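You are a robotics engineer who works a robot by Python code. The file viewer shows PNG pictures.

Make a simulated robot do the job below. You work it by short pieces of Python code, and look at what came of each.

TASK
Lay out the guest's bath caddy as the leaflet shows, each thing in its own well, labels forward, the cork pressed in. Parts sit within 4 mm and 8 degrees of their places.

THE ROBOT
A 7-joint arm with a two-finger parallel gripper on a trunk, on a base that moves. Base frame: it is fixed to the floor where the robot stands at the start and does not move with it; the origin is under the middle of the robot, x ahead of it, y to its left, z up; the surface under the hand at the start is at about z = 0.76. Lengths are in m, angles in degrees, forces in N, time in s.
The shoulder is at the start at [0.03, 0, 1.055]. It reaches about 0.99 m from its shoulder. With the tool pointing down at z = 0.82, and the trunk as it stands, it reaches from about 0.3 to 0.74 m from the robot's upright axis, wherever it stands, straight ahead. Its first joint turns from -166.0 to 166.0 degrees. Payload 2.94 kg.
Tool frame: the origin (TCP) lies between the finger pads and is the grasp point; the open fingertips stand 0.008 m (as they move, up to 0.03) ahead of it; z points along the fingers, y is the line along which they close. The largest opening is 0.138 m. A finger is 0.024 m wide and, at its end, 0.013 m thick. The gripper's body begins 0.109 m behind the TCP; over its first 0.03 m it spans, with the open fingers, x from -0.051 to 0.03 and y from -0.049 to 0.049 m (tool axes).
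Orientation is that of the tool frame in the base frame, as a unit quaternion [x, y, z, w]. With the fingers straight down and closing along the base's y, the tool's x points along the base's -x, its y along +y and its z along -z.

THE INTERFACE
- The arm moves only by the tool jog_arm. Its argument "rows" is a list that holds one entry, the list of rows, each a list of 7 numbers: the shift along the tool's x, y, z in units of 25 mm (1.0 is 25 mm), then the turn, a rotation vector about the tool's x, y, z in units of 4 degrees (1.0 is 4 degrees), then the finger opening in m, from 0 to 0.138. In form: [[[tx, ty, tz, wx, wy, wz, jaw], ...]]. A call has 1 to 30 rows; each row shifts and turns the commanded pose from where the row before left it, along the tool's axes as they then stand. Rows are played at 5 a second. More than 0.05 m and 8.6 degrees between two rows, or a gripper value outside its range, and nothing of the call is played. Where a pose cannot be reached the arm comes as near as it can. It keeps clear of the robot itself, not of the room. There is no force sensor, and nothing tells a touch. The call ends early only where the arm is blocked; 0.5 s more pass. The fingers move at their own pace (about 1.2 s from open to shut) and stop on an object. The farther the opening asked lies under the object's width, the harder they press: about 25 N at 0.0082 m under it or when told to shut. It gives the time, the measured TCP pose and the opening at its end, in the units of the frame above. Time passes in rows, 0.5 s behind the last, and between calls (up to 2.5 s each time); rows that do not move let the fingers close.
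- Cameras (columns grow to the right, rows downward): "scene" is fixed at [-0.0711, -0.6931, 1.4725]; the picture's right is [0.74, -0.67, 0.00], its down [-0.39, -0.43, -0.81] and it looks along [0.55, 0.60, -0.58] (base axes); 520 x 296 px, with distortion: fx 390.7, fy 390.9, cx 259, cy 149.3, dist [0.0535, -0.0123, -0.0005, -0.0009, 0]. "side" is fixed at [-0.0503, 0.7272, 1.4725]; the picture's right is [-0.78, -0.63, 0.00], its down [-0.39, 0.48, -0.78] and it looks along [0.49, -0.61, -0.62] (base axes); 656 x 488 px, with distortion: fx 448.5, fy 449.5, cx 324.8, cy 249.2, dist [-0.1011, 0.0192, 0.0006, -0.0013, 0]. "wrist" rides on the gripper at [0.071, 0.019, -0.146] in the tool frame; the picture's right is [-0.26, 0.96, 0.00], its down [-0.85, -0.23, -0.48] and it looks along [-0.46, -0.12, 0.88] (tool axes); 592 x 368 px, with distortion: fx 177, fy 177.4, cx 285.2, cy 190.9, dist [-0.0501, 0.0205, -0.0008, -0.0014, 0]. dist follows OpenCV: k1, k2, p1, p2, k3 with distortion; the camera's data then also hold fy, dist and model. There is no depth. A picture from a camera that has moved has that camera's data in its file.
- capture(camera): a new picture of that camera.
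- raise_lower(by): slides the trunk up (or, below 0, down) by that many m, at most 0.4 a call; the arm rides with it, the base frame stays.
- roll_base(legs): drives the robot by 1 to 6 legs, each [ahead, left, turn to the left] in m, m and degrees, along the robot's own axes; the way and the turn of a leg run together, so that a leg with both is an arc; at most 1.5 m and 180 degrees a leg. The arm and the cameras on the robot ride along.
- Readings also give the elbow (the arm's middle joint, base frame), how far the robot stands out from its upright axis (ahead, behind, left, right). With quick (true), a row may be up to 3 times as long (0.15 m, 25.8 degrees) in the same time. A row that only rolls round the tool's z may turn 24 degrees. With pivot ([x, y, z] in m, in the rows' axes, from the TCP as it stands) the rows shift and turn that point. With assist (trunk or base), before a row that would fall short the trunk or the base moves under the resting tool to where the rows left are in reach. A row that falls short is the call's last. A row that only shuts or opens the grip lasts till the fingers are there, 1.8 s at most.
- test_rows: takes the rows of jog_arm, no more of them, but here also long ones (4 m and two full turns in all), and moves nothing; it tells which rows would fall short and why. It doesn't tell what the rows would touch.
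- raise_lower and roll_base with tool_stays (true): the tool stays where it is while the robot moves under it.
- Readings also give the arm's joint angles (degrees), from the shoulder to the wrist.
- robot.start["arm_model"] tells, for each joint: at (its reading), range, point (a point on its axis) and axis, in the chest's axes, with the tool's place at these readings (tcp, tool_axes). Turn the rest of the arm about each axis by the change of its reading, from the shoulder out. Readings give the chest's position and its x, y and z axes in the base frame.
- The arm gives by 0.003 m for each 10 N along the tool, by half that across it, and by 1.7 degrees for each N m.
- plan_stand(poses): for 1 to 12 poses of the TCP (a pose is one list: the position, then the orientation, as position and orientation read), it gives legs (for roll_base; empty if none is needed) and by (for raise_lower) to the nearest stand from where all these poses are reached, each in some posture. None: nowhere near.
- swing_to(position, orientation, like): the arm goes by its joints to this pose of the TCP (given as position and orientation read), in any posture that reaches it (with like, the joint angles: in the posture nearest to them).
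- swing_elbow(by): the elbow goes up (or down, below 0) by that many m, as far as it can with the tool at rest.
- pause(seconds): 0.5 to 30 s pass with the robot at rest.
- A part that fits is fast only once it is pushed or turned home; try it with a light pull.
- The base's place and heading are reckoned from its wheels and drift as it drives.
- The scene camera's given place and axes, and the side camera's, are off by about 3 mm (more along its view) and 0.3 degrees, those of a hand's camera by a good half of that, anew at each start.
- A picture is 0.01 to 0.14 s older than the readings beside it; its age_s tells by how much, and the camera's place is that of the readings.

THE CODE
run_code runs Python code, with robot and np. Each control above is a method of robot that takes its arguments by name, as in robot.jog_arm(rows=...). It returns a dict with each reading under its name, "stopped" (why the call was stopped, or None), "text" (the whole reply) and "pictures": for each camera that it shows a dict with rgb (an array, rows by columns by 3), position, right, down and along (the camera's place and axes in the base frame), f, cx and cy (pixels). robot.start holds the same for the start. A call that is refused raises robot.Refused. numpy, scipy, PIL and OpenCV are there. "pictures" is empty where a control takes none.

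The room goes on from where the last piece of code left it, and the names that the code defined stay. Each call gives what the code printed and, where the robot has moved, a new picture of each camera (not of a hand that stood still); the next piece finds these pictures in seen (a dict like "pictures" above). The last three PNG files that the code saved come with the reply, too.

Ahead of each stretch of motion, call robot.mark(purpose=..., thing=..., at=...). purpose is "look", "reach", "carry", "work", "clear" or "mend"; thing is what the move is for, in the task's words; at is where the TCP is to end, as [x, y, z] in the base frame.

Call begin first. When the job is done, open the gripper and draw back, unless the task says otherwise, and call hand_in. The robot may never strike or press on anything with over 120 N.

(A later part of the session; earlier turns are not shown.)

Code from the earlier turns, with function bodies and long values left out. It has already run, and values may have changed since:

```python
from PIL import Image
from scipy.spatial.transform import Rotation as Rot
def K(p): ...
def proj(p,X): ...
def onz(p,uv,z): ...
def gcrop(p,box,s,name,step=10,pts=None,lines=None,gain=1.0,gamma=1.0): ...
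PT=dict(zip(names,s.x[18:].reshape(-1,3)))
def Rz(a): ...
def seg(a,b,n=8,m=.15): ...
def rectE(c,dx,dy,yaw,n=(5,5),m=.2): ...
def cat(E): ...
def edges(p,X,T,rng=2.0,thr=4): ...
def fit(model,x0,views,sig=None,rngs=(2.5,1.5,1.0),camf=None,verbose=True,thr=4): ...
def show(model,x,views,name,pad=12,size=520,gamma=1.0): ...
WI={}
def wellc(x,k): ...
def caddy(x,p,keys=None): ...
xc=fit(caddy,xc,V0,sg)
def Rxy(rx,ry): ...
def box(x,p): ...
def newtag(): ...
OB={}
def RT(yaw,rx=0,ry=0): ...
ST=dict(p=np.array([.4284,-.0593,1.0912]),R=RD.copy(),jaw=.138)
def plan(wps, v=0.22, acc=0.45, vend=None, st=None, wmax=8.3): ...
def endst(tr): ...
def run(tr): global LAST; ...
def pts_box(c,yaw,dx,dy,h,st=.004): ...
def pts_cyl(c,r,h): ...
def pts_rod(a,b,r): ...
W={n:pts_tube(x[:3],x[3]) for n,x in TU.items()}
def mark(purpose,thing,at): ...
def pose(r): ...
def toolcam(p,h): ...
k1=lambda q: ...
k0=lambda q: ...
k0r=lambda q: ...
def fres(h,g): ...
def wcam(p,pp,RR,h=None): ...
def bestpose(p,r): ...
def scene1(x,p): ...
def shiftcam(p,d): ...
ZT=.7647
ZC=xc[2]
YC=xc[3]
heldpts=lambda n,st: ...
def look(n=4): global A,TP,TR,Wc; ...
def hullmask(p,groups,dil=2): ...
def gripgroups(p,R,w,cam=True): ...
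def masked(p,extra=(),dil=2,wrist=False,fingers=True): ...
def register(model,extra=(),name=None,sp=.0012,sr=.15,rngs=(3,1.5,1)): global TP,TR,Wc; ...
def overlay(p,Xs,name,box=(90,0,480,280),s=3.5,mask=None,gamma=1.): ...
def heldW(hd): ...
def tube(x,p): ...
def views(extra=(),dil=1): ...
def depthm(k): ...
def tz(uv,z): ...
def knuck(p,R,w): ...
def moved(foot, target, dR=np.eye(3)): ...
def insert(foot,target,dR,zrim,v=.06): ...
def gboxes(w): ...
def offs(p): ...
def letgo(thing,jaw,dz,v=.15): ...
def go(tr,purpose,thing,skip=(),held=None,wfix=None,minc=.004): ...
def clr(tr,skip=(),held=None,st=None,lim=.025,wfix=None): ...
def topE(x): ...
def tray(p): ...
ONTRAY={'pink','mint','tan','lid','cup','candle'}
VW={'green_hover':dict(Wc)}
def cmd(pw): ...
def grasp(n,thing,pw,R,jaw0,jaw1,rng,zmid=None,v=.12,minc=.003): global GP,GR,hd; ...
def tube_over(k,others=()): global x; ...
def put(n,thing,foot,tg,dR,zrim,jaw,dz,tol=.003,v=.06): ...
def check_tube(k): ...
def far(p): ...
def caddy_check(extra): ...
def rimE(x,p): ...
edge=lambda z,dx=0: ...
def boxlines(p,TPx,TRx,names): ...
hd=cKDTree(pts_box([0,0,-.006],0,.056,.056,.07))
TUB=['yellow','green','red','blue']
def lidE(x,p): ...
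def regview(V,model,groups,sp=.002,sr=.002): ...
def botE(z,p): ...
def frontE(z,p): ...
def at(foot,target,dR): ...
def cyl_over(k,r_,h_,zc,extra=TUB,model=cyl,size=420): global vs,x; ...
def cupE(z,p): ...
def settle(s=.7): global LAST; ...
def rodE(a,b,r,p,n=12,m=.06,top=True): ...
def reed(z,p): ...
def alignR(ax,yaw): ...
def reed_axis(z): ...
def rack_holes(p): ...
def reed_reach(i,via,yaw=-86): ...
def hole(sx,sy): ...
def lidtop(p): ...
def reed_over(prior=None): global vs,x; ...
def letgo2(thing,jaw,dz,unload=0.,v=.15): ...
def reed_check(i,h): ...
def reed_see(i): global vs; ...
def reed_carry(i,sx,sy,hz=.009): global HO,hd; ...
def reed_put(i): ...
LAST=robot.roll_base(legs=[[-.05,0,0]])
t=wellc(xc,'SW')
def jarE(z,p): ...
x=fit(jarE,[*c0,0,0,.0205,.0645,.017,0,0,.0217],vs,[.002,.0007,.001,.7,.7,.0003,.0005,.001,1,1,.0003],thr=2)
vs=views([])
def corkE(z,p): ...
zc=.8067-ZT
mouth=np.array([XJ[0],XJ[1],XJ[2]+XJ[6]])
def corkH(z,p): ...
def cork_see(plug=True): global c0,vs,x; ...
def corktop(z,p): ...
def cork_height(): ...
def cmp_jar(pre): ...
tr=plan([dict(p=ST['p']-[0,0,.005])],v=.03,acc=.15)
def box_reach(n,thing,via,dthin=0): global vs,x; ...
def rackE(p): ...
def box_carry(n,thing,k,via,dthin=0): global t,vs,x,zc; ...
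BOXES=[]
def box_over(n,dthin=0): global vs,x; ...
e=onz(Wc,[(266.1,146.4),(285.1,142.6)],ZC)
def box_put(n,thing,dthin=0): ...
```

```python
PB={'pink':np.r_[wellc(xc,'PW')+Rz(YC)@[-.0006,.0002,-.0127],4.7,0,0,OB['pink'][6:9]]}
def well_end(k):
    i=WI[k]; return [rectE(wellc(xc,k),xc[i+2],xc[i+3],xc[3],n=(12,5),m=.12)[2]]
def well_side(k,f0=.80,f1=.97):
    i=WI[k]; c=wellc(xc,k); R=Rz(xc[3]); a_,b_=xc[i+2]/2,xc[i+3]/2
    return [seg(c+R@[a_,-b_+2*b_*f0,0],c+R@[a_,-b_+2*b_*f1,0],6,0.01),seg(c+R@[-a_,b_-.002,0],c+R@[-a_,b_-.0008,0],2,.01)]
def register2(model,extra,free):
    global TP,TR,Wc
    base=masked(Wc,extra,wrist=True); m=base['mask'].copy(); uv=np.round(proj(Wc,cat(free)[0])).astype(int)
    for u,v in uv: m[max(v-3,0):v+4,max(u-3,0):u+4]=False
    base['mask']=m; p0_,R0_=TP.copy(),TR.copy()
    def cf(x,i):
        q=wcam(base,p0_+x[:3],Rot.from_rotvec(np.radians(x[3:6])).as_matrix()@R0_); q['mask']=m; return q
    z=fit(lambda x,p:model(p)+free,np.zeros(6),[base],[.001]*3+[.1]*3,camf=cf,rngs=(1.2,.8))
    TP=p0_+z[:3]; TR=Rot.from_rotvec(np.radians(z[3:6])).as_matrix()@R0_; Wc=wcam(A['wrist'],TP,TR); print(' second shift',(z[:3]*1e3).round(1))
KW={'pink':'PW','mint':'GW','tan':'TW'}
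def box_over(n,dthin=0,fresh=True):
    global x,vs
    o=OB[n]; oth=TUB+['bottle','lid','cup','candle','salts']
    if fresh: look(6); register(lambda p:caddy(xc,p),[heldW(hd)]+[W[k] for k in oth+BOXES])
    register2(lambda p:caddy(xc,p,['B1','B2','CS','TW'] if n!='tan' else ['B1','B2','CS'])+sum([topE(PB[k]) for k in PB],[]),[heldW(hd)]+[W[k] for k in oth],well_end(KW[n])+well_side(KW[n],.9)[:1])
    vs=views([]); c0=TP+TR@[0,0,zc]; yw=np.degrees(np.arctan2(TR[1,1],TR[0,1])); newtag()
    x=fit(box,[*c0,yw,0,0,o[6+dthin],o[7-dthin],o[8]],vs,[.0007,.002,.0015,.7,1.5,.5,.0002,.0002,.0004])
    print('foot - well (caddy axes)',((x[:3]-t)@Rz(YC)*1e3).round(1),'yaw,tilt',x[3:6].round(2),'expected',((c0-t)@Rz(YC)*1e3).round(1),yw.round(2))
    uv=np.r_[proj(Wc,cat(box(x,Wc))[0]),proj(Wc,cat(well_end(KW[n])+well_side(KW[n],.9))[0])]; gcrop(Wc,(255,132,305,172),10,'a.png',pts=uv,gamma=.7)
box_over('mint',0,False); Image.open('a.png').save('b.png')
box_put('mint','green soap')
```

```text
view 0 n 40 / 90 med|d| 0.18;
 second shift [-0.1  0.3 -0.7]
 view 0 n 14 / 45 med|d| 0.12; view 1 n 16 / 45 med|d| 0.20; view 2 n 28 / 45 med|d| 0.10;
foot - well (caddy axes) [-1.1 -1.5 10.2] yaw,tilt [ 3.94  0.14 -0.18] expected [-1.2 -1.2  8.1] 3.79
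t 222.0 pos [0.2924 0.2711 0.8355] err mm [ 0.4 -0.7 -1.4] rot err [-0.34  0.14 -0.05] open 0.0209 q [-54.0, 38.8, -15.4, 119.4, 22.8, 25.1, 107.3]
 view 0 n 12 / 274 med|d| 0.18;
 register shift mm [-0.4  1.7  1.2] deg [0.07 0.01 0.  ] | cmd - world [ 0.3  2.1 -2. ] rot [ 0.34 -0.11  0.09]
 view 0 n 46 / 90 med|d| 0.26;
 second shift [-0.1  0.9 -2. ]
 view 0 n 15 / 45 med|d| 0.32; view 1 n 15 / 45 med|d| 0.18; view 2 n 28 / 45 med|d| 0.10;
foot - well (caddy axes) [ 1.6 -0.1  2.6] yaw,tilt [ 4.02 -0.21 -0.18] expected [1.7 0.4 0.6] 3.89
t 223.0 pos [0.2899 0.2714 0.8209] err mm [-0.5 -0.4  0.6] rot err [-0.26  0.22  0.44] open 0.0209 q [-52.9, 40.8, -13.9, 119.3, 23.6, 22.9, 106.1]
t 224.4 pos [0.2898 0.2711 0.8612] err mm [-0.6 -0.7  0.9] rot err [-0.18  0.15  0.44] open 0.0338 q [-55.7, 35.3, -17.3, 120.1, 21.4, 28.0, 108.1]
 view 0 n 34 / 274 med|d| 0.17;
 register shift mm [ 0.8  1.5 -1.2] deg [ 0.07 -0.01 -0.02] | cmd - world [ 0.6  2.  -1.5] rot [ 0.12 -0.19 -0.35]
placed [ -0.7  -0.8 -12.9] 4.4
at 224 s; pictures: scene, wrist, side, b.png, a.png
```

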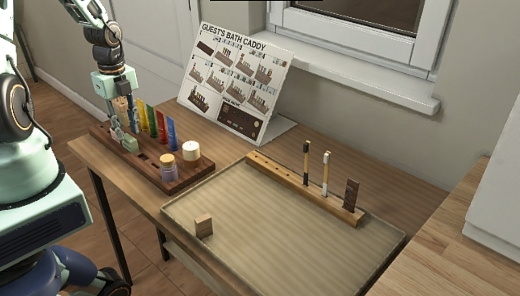

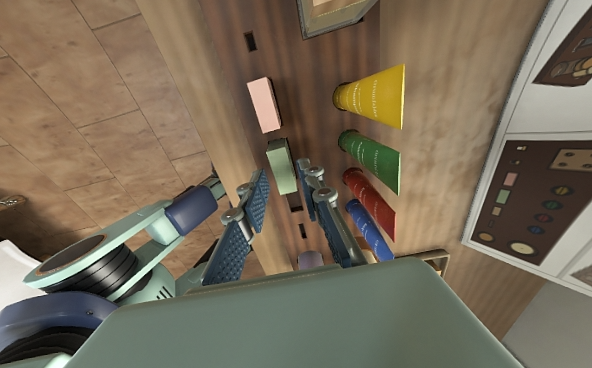

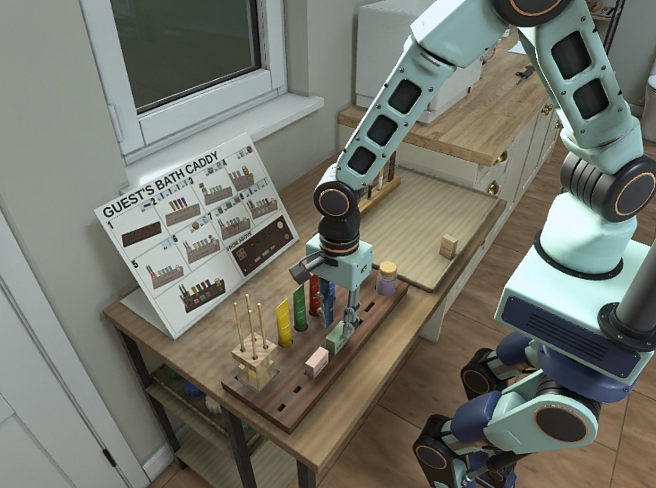

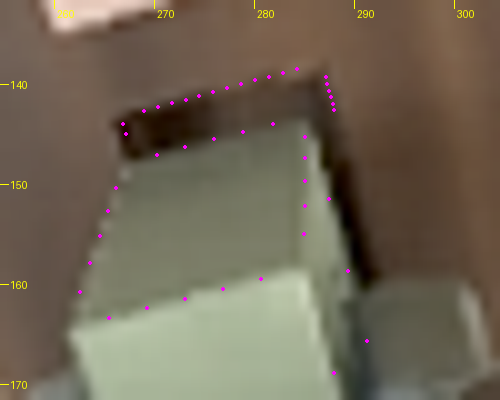

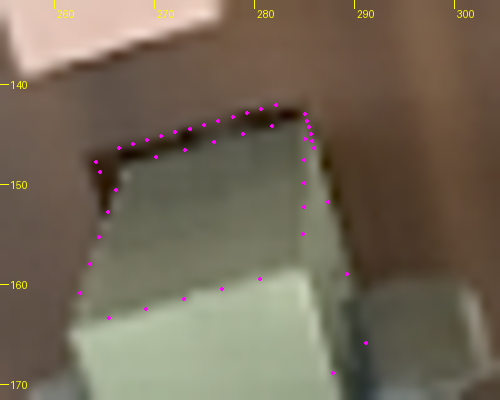

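```python
PB['mint']=np.r_[wellc(xc,'GW')+Rz(YC)@[-.0007,-.0008,-.0129],4.4,0,0,OB['mint'][6:9]]
box_reach('tan','cotton buds box',[dict(p=[.288,.235,.915],r=.04),dict(p=[.285,.05,.925],r=.08)],dthin=1)
gcrop(A['wrist'],(240,110,330,200),6,'c.png')
box_carry('tan','cotton buds box','TW',[dict(p=[.285,.05,.935],r=.08)],dthin=1)
```

```text
clear: mint 14 tip@0, tan 15 tip@12 | rows 13
t 227.4 pos [ 0.2623 -0.135   0.8606] err mm [ 2.1  1.5 -0.3] rot err [-0.09  0.35 -0.05] open 0.0338 q [20.2, 26.0, -6.2, 138.8, 9.5, 15.7, -25.2]
 view 0 n 34 / 56 med|d| 0.19;
 register shift mm [-0.4  0.6 -0.4] deg [ 0.07 -0.01 -0.05] | cmd - world [-0.1  1.9 -1.6] rot [ 0.02 -0.28  0.05]
 view 0 n 29 / 45 med|d| 0.18; view 1 n 32 / 45 med|d| 0.10; view 2 n 42 / 45 med|d| 0.20;
[  0.2587  -0.1392   0.7646 -10.057    0.0002   0.0011   0.0356   0.0163   0.0566] moved [-0.3  0.1] TP [ 0.2603 -0.1385  0.8625]
clear:  | rows 4
t 229.3 pos [ 0.2594 -0.1376  0.8154] err mm [ 0.8 -0.3  0.8] rot err [-0.08  0.35 -0.04] open 0.0165 q [23.6, 34.5, -3.0, 137.9, 10.8, 7.9, -26.6]
clear: cork/held 24 @8, mint/held 20 @12, caddy/held 9 @12 | rows 13
t 232.3 pos [0.2953 0.2071 0.8428] err mm [-0.1  0.1 -1.2] rot err [-0.34  0.31  0.15] open 0.0165 q [-46.8, 34.8, -15.6, 126.6, 24.2, 21.8, 97.2]
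 view 0 n 5 / 274 med|d| 0.11;
 register shift mm [-1.3  1.4 -0.2] deg [0.02 0.02 0.04] | cmd - world [ 2.4  2.7 -0.5] rot [ 0.35 -0.39 -0.16]
 view 0 n 32 / 90 med|d| 0.23;
 second shift [-0.8  0.   1.3]
 view 0 n 12 / 45 med|d| 0.21; view 1 n 8 / 45 med|d| 0.29; view 2 n 20 / 45 med|d| 0.12;
foot - well (caddy axes) [-1.9 -3.4  9.8] yaw,tilt [ 4.39 -1.64 -0.13] expected [-2.5 -1.9  9.4] 4.08
at 232 s; pictures: scene, wrist, side, b.png, c.png, a.png
```

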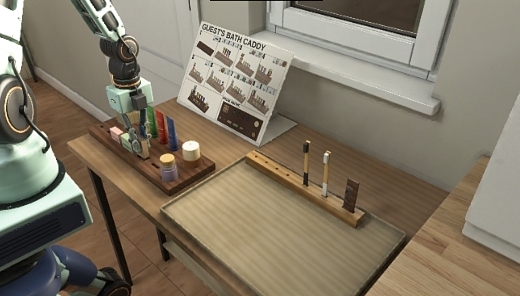

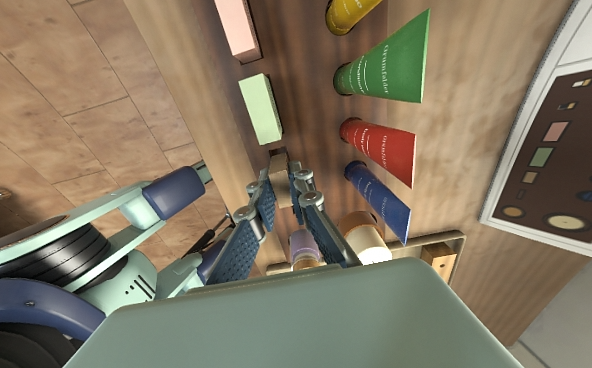

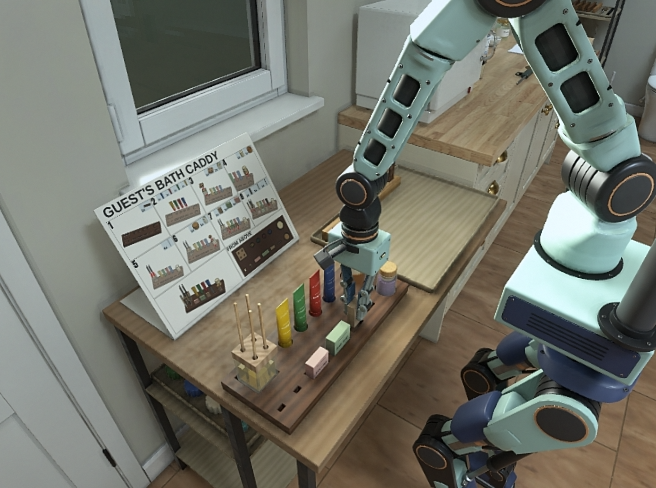

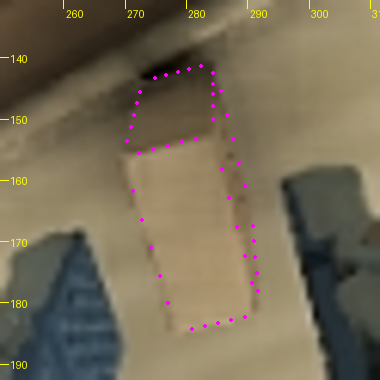

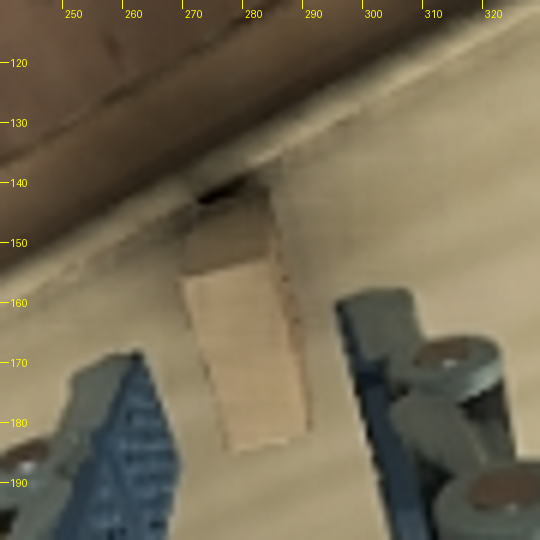

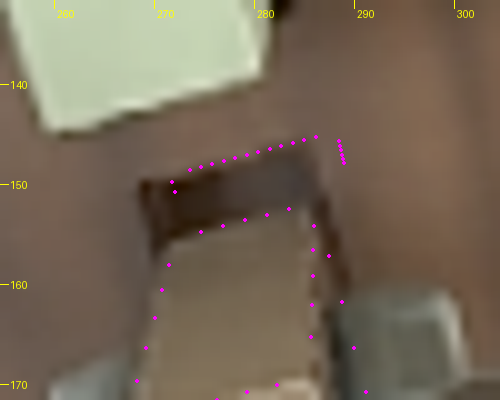

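```python
import inspect
oth=TUB+['bottle','lid','cup','candle','salts']
look(6)
print(TP, ST['p']-TP)
mdl=lambda p: caddy(xc,p,['B1','B2','CS'])+sum([topE(PB[k]) for k in PB],[])
uv0=proj(Wc,cat(mdl(Wc)+well_end('TW')+caddy(xc,Wc,['TW']))[0])
gcrop(Wc,(200,60,380,200),6,'a.png',pts=uv0,gamma=.7)
gcrop(Wc,(200,60,380,200),6,'b.png',gamma=.7)
gcrop(Wc,(0,0,592,368),2,'c.png',gamma=.8,step=50)
```

```text
[0.29427499 0.20284034 0.84468071] [ 0.00108949  0.0041579  -0.00070728]
at 232 s; pictures: a.png, b.png, c.png
```

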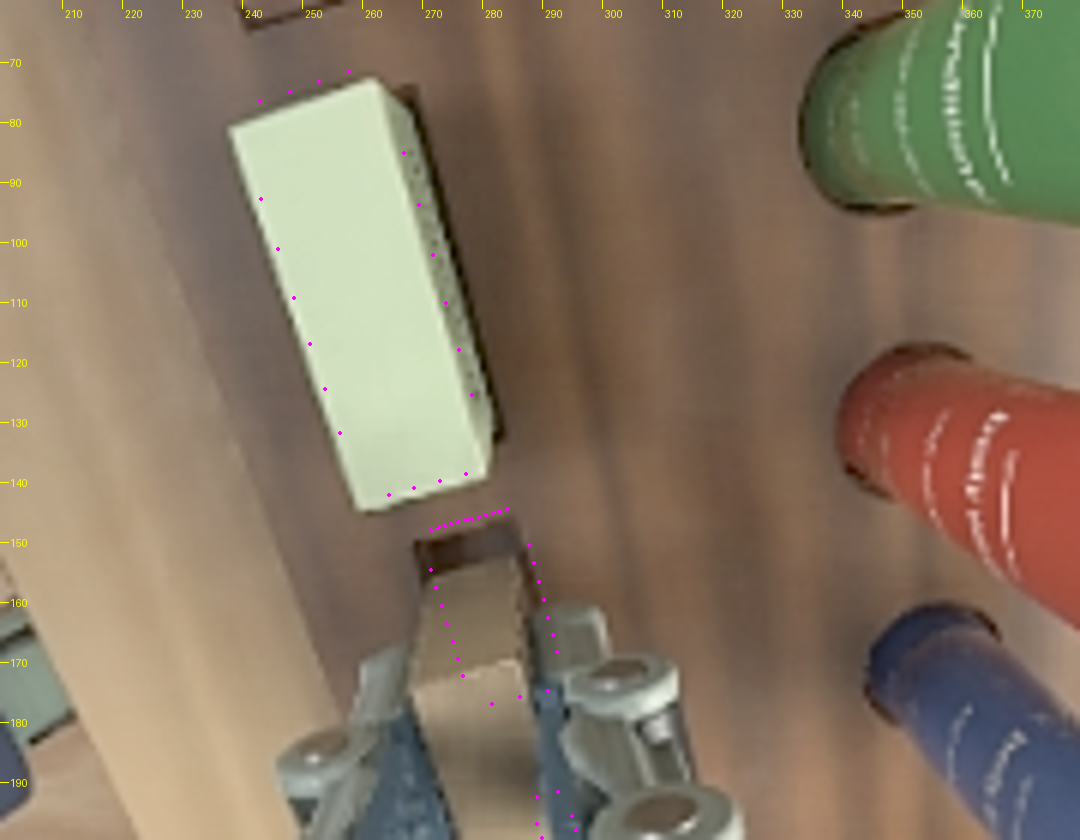

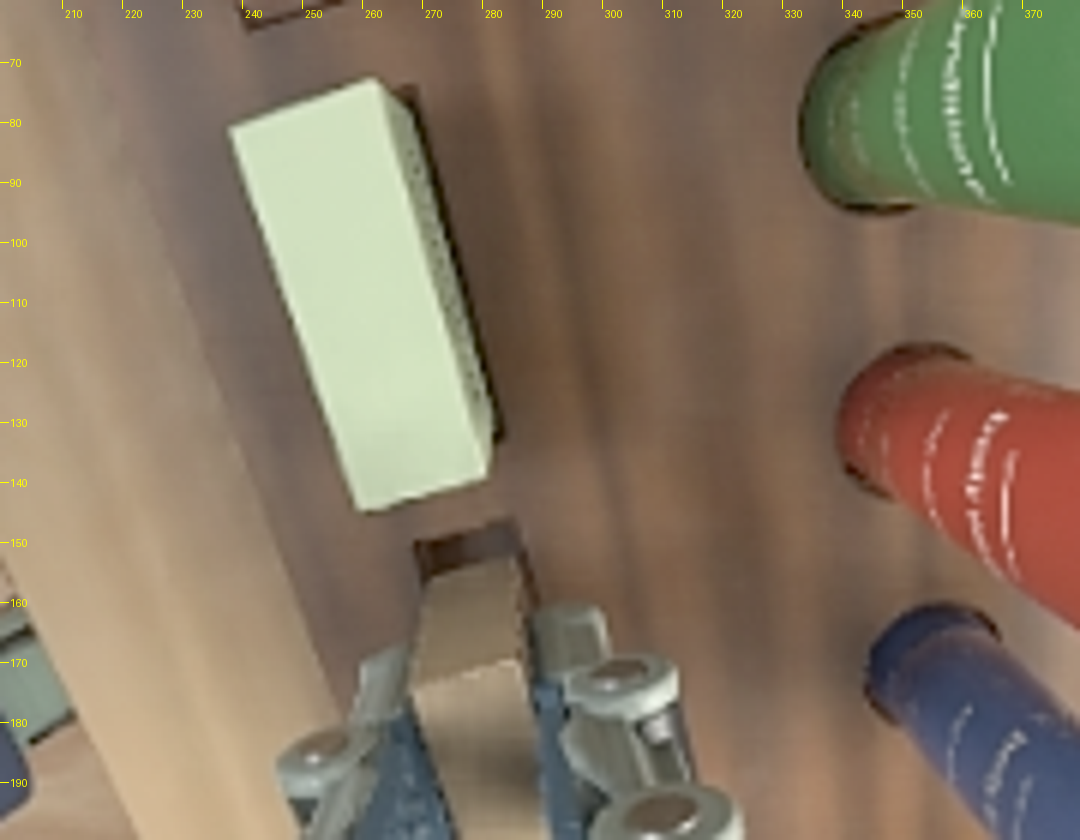

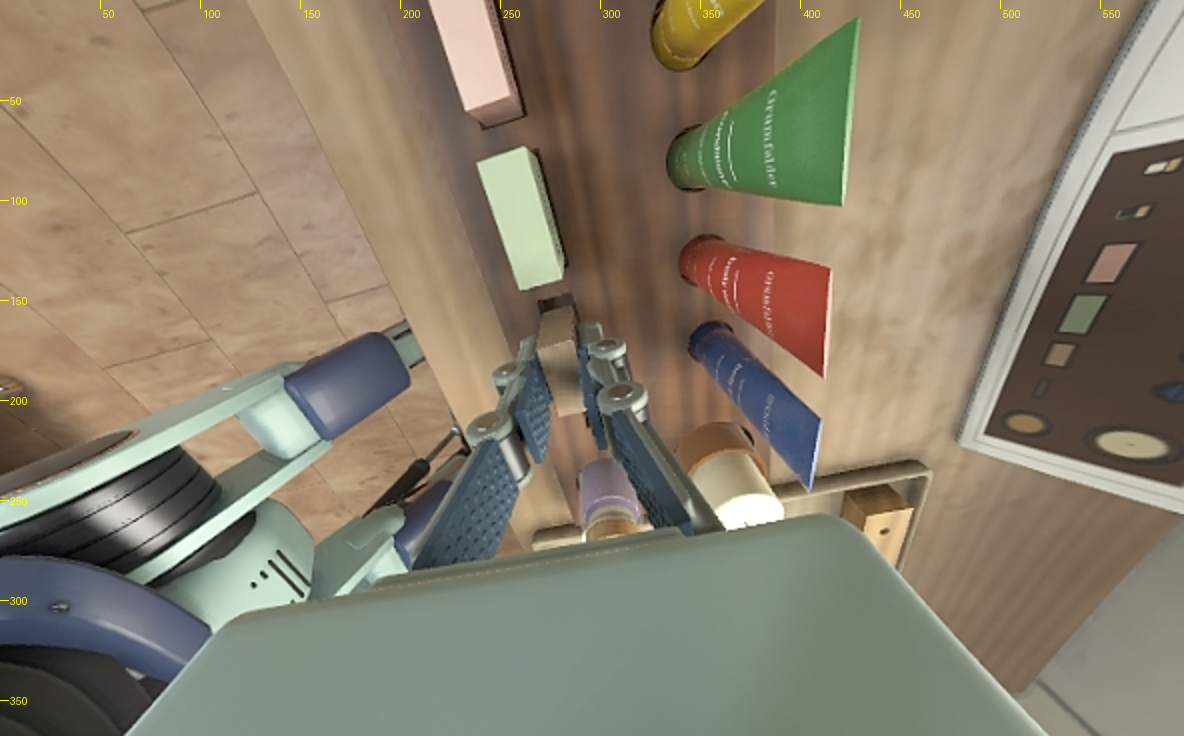

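```python
def register3(model,extra,free,rngs=(3,2,1.2,.8),sp=.002,sr=.15,fingers=True):
    global TP,TR,Wc
    base=masked(Wc,extra,wrist=True,fingers=fingers); m=base['mask'].copy()
    if free:
        uv=np.round(proj(Wc,cat(free)[0])).astype(int)
        for u,v in uv: m[max(v-3,0):v+4,max(u-3,0):u+4]=False
    base['mask']=m; p0_,R0_=TP.copy(),TR.copy()
    def cf(x,i):
        q=wcam(base,p0_+x[:3],Rot.from_rotvec(np.radians(x[3:6])).as_matrix()@R0_); q['mask']=m; return q
    z=fit(lambda x,p:model(p)+free,np.zeros(6),[base],[sp]*3+[sr]*3,camf=cf,rngs=rngs)
    TP=p0_+z[:3]; TR=Rot.from_rotvec(np.radians(z[3:6])).as_matrix()@R0_; Wc=wcam(A['wrist'],TP,TR)
    print(' shift mm',(z[:3]*1e3).round(1),'deg',z[3:].round(2),'| cmd - world',((ST['p']-TP)*1e3).round(1),'rot',np.degrees(Rot.from_matrix(ST['R']@TR.T).as_rotvec()).round(2))
def tan_over():
    global x,vs
    look(6)
    register3(lambda p:sum([topE(PB[k]) for k in PB],[]),[],well_end('TW')+well_side('TW',.85)[:1],fingers=False)
    o=OB['tan']; vs=views([]); c0=TP+TR@[0,0,zc]; yw=np.degrees(np.arctan2(TR[1,1],TR[0,1])); newtag()
    x=fit(box,[*c0,yw,0,0,o[7],o[6],o[8]],vs,[.001,.002,.0015,.7,1.5,.5,.0002,.0002,.0004])
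    print('foot - well (caddy axes)',((x[:3]-t)@Rz(YC)*1e3).round(1),'yaw,tilt',x[3:6].round(2),'expected',((c0-t)@Rz(YC)*1e3).round(1),yw.round(2))
    uv=np.r_[proj(Wc,cat(box(x,Wc))[0]),proj(Wc,cat(well_end('TW')+well_side('TW',.85)+topE(PB['mint']))[0])]; gcrop(Wc,(245,125,315,185),14,'a.png',pts=uv,gamma=.7)
tan_over()
gcrop(Wc,(245,125,315,185),14,'b.png',gamma=.7)
ims=[]
for c in ['scene','side']:
    u=proj(A[c],t[None])[0]; ims.append(gcrop(A[c],(u[0]-25,u[1]-35,u[0]+25,u[1]+15),12,None,pts=np.r_[proj(A[c],cat(box(x,A[c]))[0]),proj(A[c],cat(caddy(xc,A[c],['TW']))[0])],gamma=.7))
im=Image.new('RGB',(1200,600)); im.paste(ims[0],(0,0)); im.paste(ims[1],(600,0)); im.save('c.png')
```

```text
view 0 n 49 / 58 med|d| 0.18;
 shift mm [1.  1.8 0.5] deg [ 0.1  -0.02 -0.1 ] | cmd - world [ 0.1  2.4 -1.2] rot [ 0.27 -0.35 -0.02]
 view 0 n 13 / 45 med|d| 0.12; view 1 n 11 / 45 med|d| 0.29; view 2 n 20 / 45 med|d| 0.12;
foot - well (caddy axes) [ 0.3 -3.4  8.9] yaw,tilt [ 3.56 -1.71  0.55] expected [ 0.7 -1.9  8.8] 4.0
at 232 s; pictures: a.png, b.png, c.png
```

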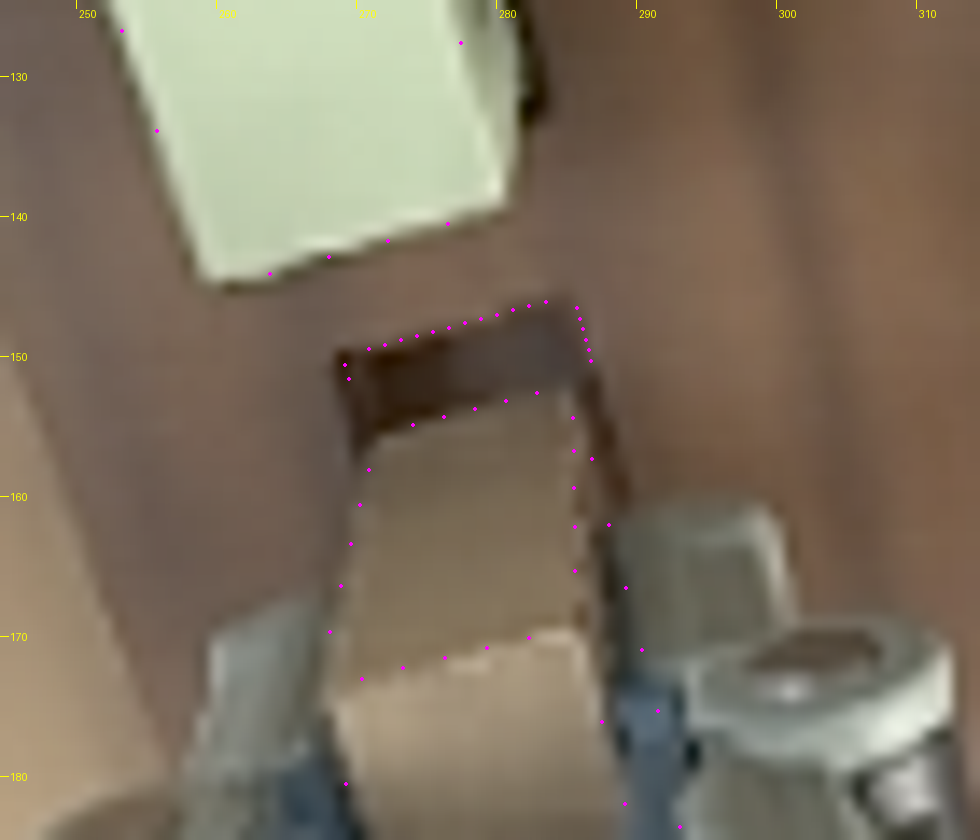

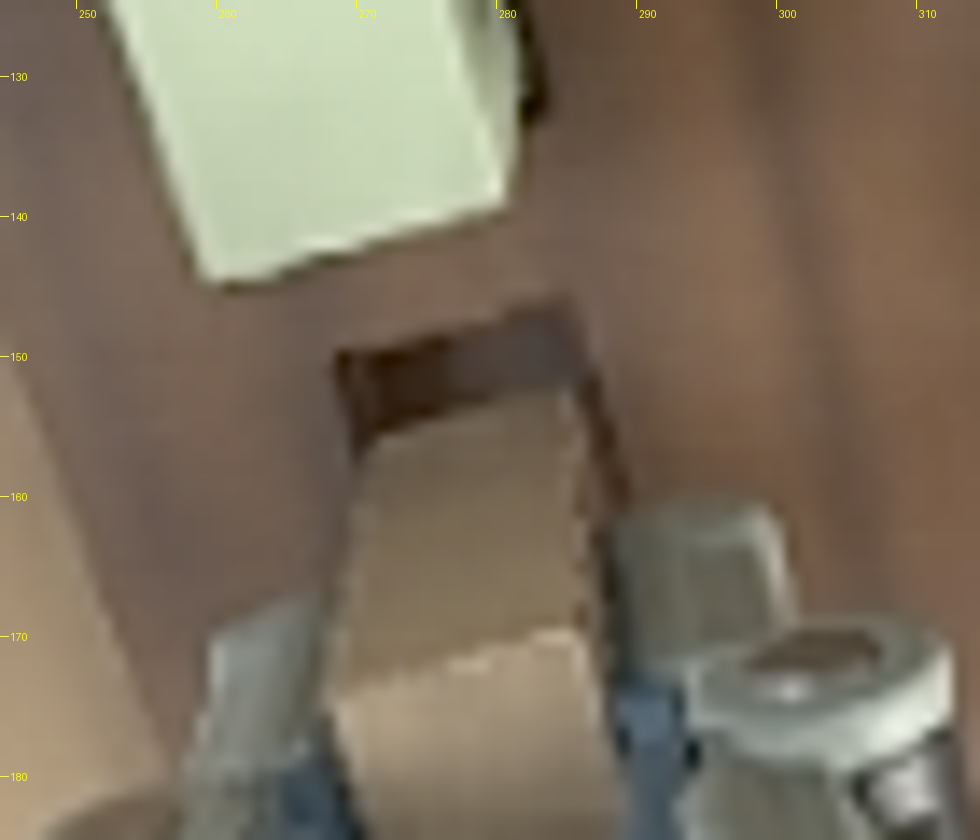

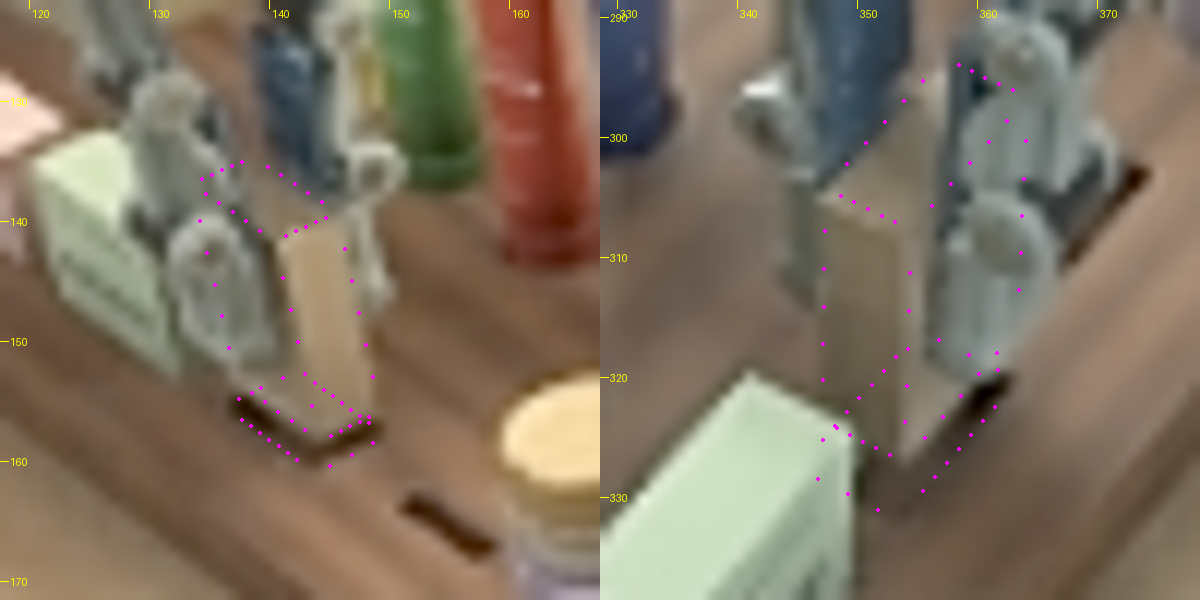

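```python
dR=Rz((YC-x[3])*.5)@Rxy(-x[4]*.6,0)
p1,R1=moved(x[:3],t+Rz(YC)@[0,-.0004,.003],dR); mark('carry','cotton buds box',p1-[0,0,.017]); run(plan([dict(p=p1,R=R1)],v=.03,acc=.2))
tan_over()
```

```text
t 233.0 pos [0.2946 0.2085 0.8385] err mm [-0.2 -0.6  0.4] rot err [-0.14  0.27 -0.05] open 0.0165 q [-44.6, 35.1, -13.3, 127.2, 25.6, 19.9, 95.4]
 view 0 n 51 / 58 med|d| 0.19;
 shift mm [0.2 1.4 0.2] deg [ 0.01  0.   -0.1 ] | cmd - world [ 1.3  2.1 -2. ] rot [ 0.15 -0.28  0.13]
 view 0 n 13 / 45 med|d| 0.10; view 1 n 9 / 45 med|d| 0.24; view 2 n 20 / 45 med|d| 0.26;
foot - well (caddy axes) [-0.8  2.3  3. ] yaw,tilt [4.16 1.74 0.72] expected [-0.8  1.6  3.8] 4.06
at 233 s; pictures: scene, wrist, side, a.png
```

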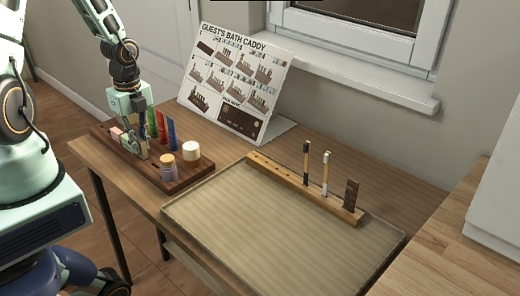

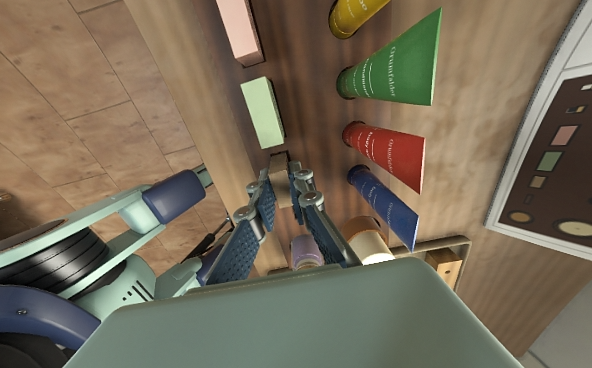

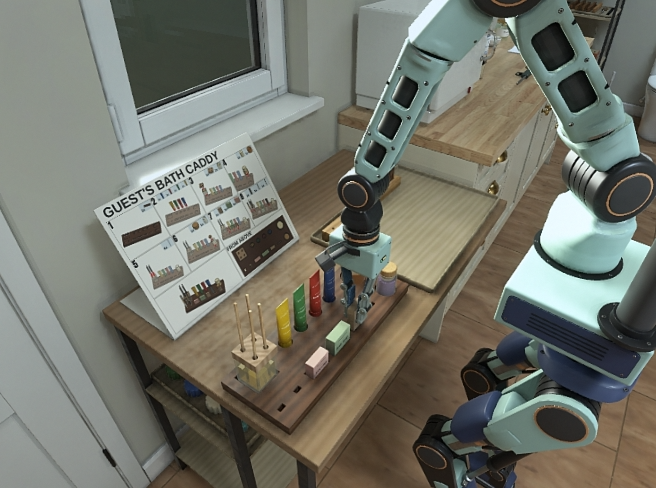

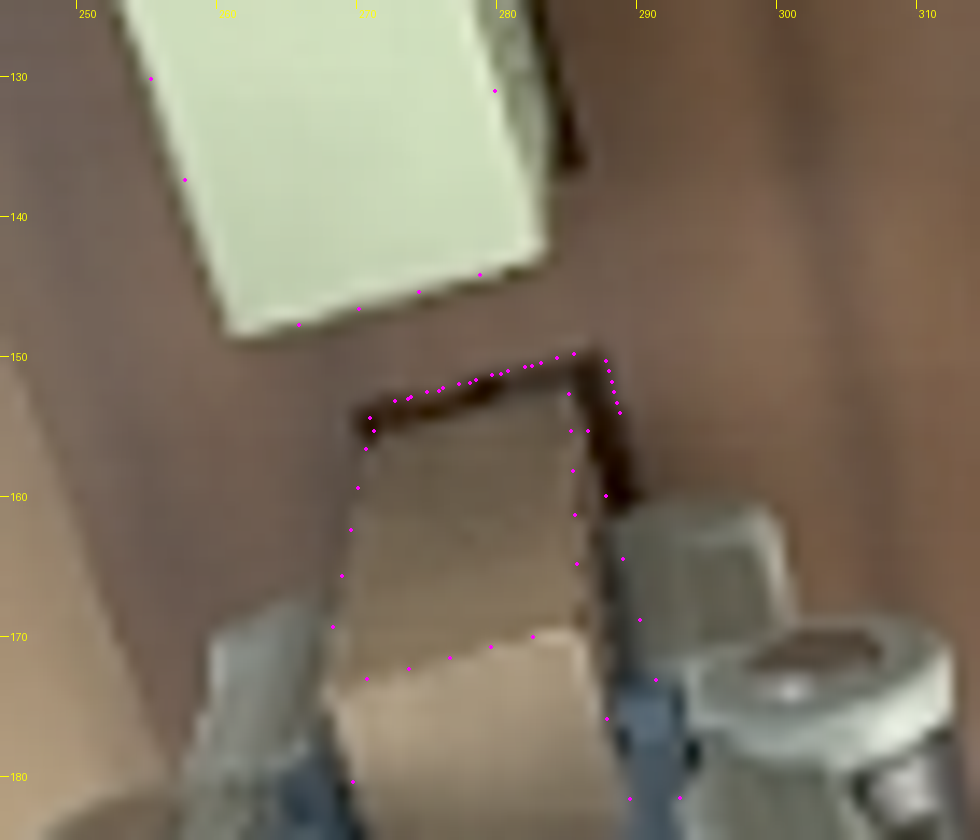

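```python
o=OB['tan']; n='tan'; thing='cotton buds box'
foot=t+Rz(YC)@[-.0008,.0002,.0036]
tg=t-[0,0,.0135]; p1,R1=moved(foot,np.r_[t[:2],foot[2]-.0008]); p2,_=moved(foot,tg); e0=LAST['position'][2]-ST['p'][2]
mark('carry',thing,p2)
tr=[(p1,R1,ST['jaw'])]; tr+=plan([dict(p=p2)],st=endst(tr),v=.04,acc=.2); r=run(tr)
if r['stopped'] or r['position'][2]-ST['p'][2]-e0>.004: raise RuntimeError('not down')
letgo2(thing,o[7]+.013,.04); W[n]=pts_box(tg,YC,o[7],o[6],o[8]); BOXES.append(n)
look(4); register3(lambda p:sum([topE(PB[k]) for k in PB],[])+caddy(xc,p,['B1','B2']),[],[],fingers=False); vs=views([]); newtag()
z=fit(lambda z,p:box(z,p)[:4],[*tg,YC,0,0,o[7],o[6],o[8]],vs,[.001,.001,.003,1,.01,.01,.0001,.0001,.0001]); print('placed',((z[:3]-t)@Rz(YC)*1e3).round(1),z[3].round(1)); PB['tan']=z
ims=[]
for c in ['scene','side']:
    u=proj(A[c],t[None])[0]; ims.append(gcrop(A[c],(u[0]-25,u[1]-35,u[0]+25,u[1]+15),12,None,pts=proj(A[c],cat(box(z,A[c]))[0]),gamma=.7))
im=Image.new('RGB',(1200,600)); im.paste(ims[0],(0,0)); im.paste(ims[1],(600,0)); im.save('c.png')
```

```text
t 234.0 pos [0.2956 0.2079 0.8231] err mm [-0.1 -1.   2.1] rot err [-0.05  0.03 -0.06] open 0.0165 q [-42.8, 37.6, -11.5, 126.7, 26.8, 17.7, 94.0]
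t 235.5 pos [0.2959 0.2096 0.8603] err mm [ 0.2  0.7 -0.7] rot err [-0.05  0.03 -0.06] open 0.0297 q [-46.9, 31.9, -16.0, 127.4, 24.2, 23.1, 96.8]
 view 0 n 36 / 56 med|d| 0.17;
 shift mm [-0.3  1.5  0.4] deg [ 0.02 -0.01 -0.03] | cmd - world [ 0.9  1.1 -1.7] rot [ 0.04 -0.1   0.04]
 view 0 n 12 / 20 med|d| 0.07; view 1 n 11 / 20 med|d| 0.31; view 2 n 20 / 20 med|d| 0.16;
placed [  0.2  -0.6 -14. ] 4.2
at 236 s; pictures: scene, wrist, side, c.png
```

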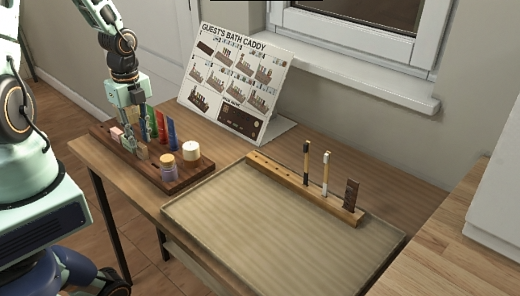

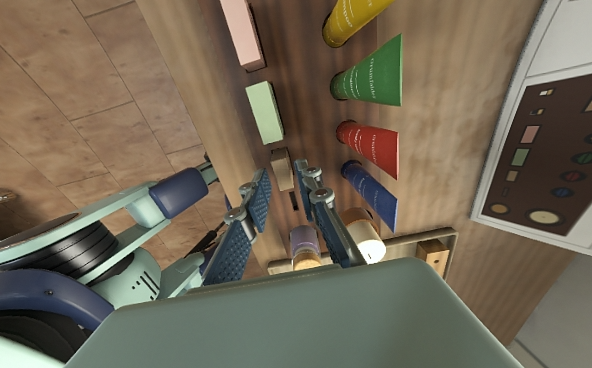

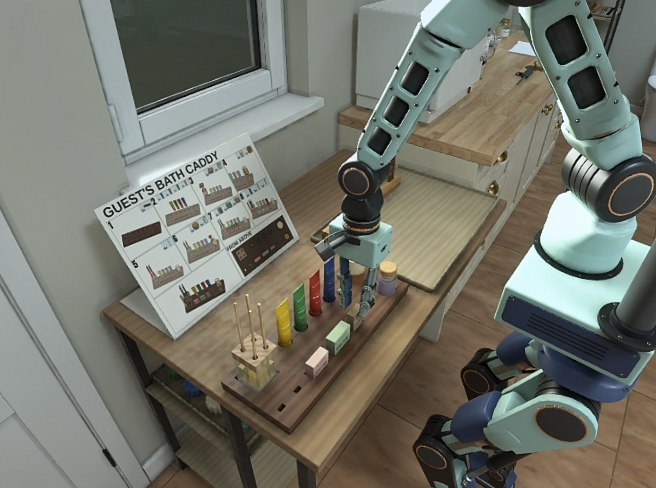

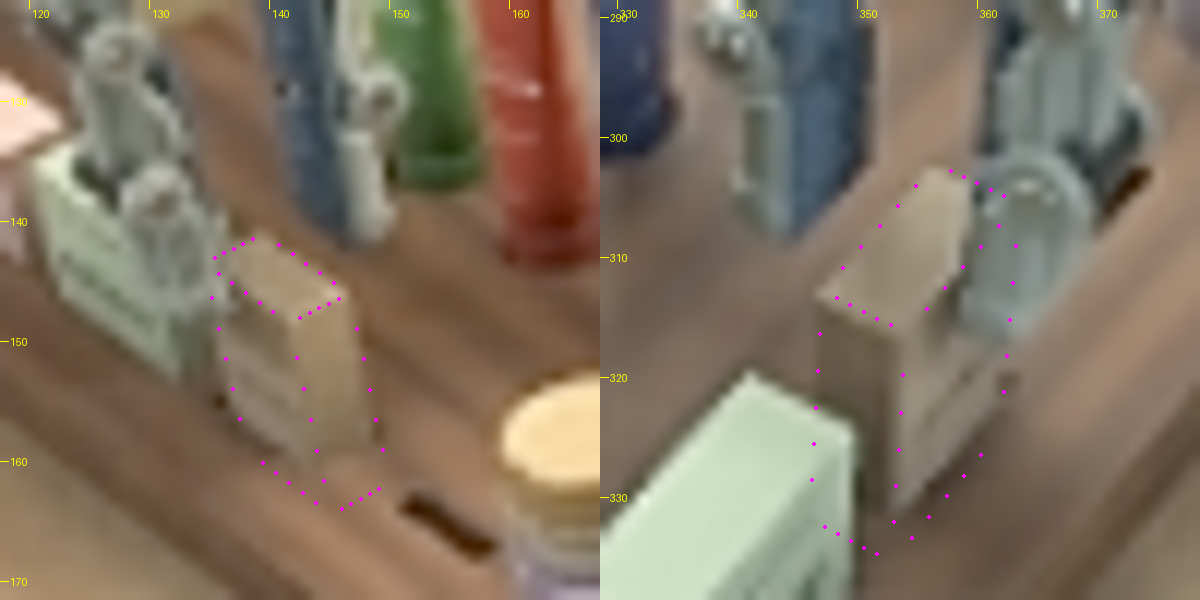

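```python
print(list(VW.keys()))
for k,v in VW.items():
    try:
        u=proj(v,np.array([[.54,-.26,.86]]))[0]; print(k,np.round(v['position'],3),u.round(0), round(float(np.linalg.norm(np.array(v['position'])-[.54,-.26,.86])),3))
    except Exception as e: print(k,type(v),e)
look(10)
gcrop(A['scene'],(290,130,375,235),9,'a.png',gamma=.8)
print({k:v for k,v in PT.items()})
```

```text
['green_hover', 'red_hover', 'blue_hover', 'over_bottle', 'lid_hover', 'lid_done', 'cup_hover', 'cup_over', 'jar_done']
green_hover [ 0.554 -0.061  1.078] [423. 162.] 0.295
red_hover [ 0.73  -0.349  1.071] [61. 43.] 0.298
blue_hover [ 0.7   -0.215  1.074] [115.  41.] 0.271
over_bottle [0.376 0.489 1.038] [392. 376.] 0.787
lid_hover [ 0.377 -0.231  0.974] [266. 247.] 0.201
lid_done [0.231 0.434 1.038] [ -9. 286.] 0.78
cup_hover [ 0.276 -0.195  0.994] [287. 314.] 0.303
cup_over [0.312 0.105 0.989] [ 66. 327.] 0.449
jar_done [0.23  0.095 1.028] [131. 321.] 0.5
{'T1': array([0.37215425, 0.33074934, 0.78497284]), 'T2': array([0.37521907, 0.28059056, 0.78496177]), 'T3': array([0.37869262, 0.23033253, 0.78491574]), 'T4': array([0.38218501, 0.18050697, 0.78493797]), 'CW': array([0.3841408 , 0.08905878, 0.78478867]), 'SW': array([0.30268177, 0.07758386, 0.7849259 ]), 'CS': array([0.29816163, 0.14670109, 0.78484501]), 'TW': array([0.29400487, 0.20656406, 0.78480462]), 'Qa': array([0.39109016, 0.39266069, 0.7848707 ]), 'Qb': array([0.38675145, 0.45111933, 0.78474827]), 'Qc': array([0.33331525, 0.3889583 , 0.78478223]), 'Qd': array([0.32949178, 0.44794728, 0.78475224]), 'Ca': array([0.27061878, 0.03263308, 0.78467572]), 'Cc': array([0.40001616, 0.47315234, 0.7848455 ]), 'Cd': array([0.23979944, 0.46208593, 0.78470386]), 'B1': array([0.27817577, 0.44167199, 0.78495128]), 'B2': array([0.28108315, 0.39678408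, 0.78491485]), 'GW': array([0.29002841, 0.27000524, 0.78477709]), 'PW': array([0.2848604 , 0.33797033, 0.78486009]), 'Cb': array([0.42796935, 0.04242123, 0.78490252]), 'R1': array([ 0.52518757, -0.01383804,  0.95202452]), 'R2': array([ 0.53810045, -0.05503389,  0.9535037 ]), 'R3': array([ 0.52887635, -0.09582401,  0.95398178]), 'R4': array([ 0.54260082, -0.14614743,  0.9548325 ]), 'H1': array([ 0.52920305, -0.02027842,  0.79243959]), 'H2': array([ 0.53160525, -0.06040927,  0.79294512]), 'H3': array([ 0.53438685, -0.10110223,  0.79267005]), 'lc': array([ 0.49414607, -0.24815986,  0.79138111]), 'lb': array([ 0.46656505, -0.25194548,  0.79107169]), 'la': array([ 0.46240279, -0.22451363,  0.79071896]), 'ld': array([ 0.48992904, -0.2194787 ,  0.7904541 ]), 'p1': array([ 0.39635711, -0.06109003,  0.81028398]), 'p2': array([ 0.41360716, -0.05697476,  0.81013831]), 'p3': array([ 0.4260627 , -0.10303344,  0.80983686]), 'p4': array([ 0.40912291, -0.10789193,  0.81010112]), 'g1': array([ 0.40756408, -0.17326632,  0.8166969 ]), 'g2': array([ 0.42723115, -0.17409143,  0.81625247]), 'g3': array([ 0.42513604, -0.22776754,  0.81602999]), 'g4': array([ 0.40525258, -0.22673685,  0.81648207]), 't1': array([ 0.2428695 , -0.12809695,  0.81909625]), 't2': array([ 0.27837369, -0.13434161,  0.81930208]), 't3': array([ 0.27525035, -0.15074365,  0.82088733]), 't4': array([ 0.24017952, -0.14431595,  0.82045609]), 'cork': array([ 0.37374294, -0.32158631,  0.78655608]), 'bb': array([ 0.53551703, -0.20104772,  0.93411106]), 'wb': array([ 0.53868641, -0.2610895 ,  0.9341486 ]), 'H4': array([ 0.53655575, -0.1411788 ,  0.79263689]), 'L0': array([0.71696171, 0.46809433, 1.02268863]), 'L1': array([0.74712014, 0.04937558, 1.02401373]), 'L2': array([0.59596623, 0.04098128, 0.761329  ]), 'L3': array([0.56610006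, 0.45907726, 0.76370679]), 'Q': array([0.36016216, 0.4201714 , 0.78478836])}
at 236 s; pictures: a.png
```

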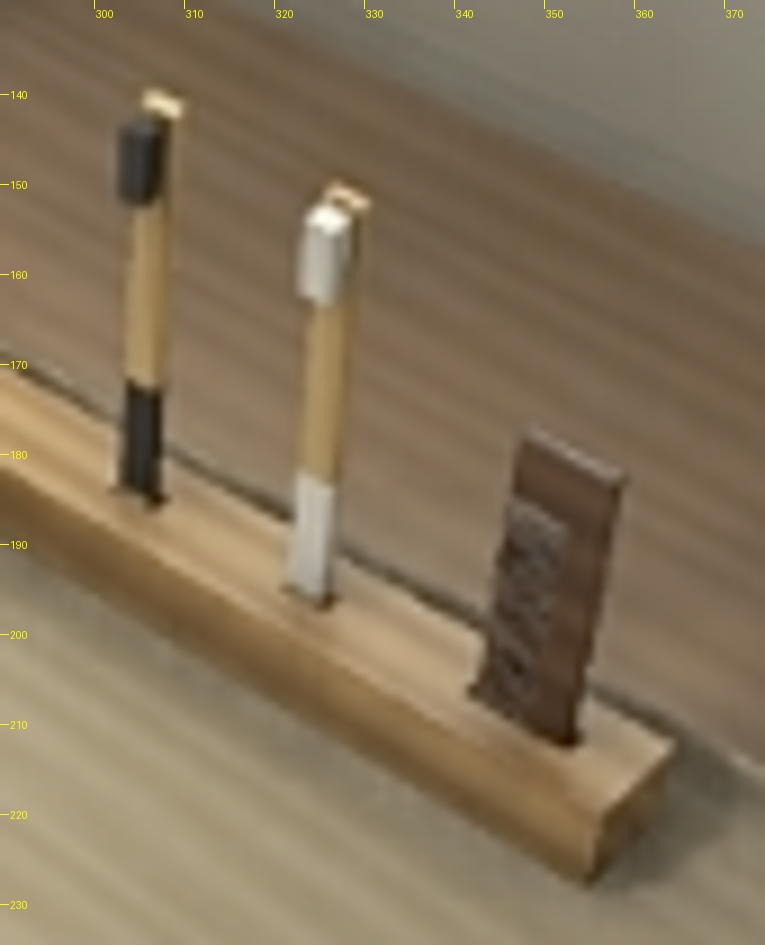

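```python
def bb(v,P,pad=8):
    u=proj(v,np.array(P)); return (max(0,u[:,0].min()-pad),max(0,u[:,1].min()-pad),min(v['rgb'].shape[1],u[:,0].max()+pad),min(v['rgb'].shape[0],u[:,1].max()+pad))
Pp=[[.52,-.19,.94],[.55,-.19,.79],[.52,-.27,.94],[.56,-.35,.79],[.55,-.35,.89]]
for k,nm in [('lid_hover','a.png'),('blue_hover','b.png'),('red_hover','c.png')]:
    b_=bb(VW[k],Pp); s=min(1100/(b_[2]-b_[0]),900/(b_[3]-b_[1])); print(k,np.round(b_),s); gcrop(VW[k],b_,s,nm,gamma=.8)
```

```text
lid_hover [170. 196. 370. 340.] 5.508343808978926
blue_hover [  0.   0. 193. 144.] 5.688361831801326
red_hover [  0.   0. 184. 153.] 5.887485078257258
at 236 s; pictures: a.png, b.png, c.png
```

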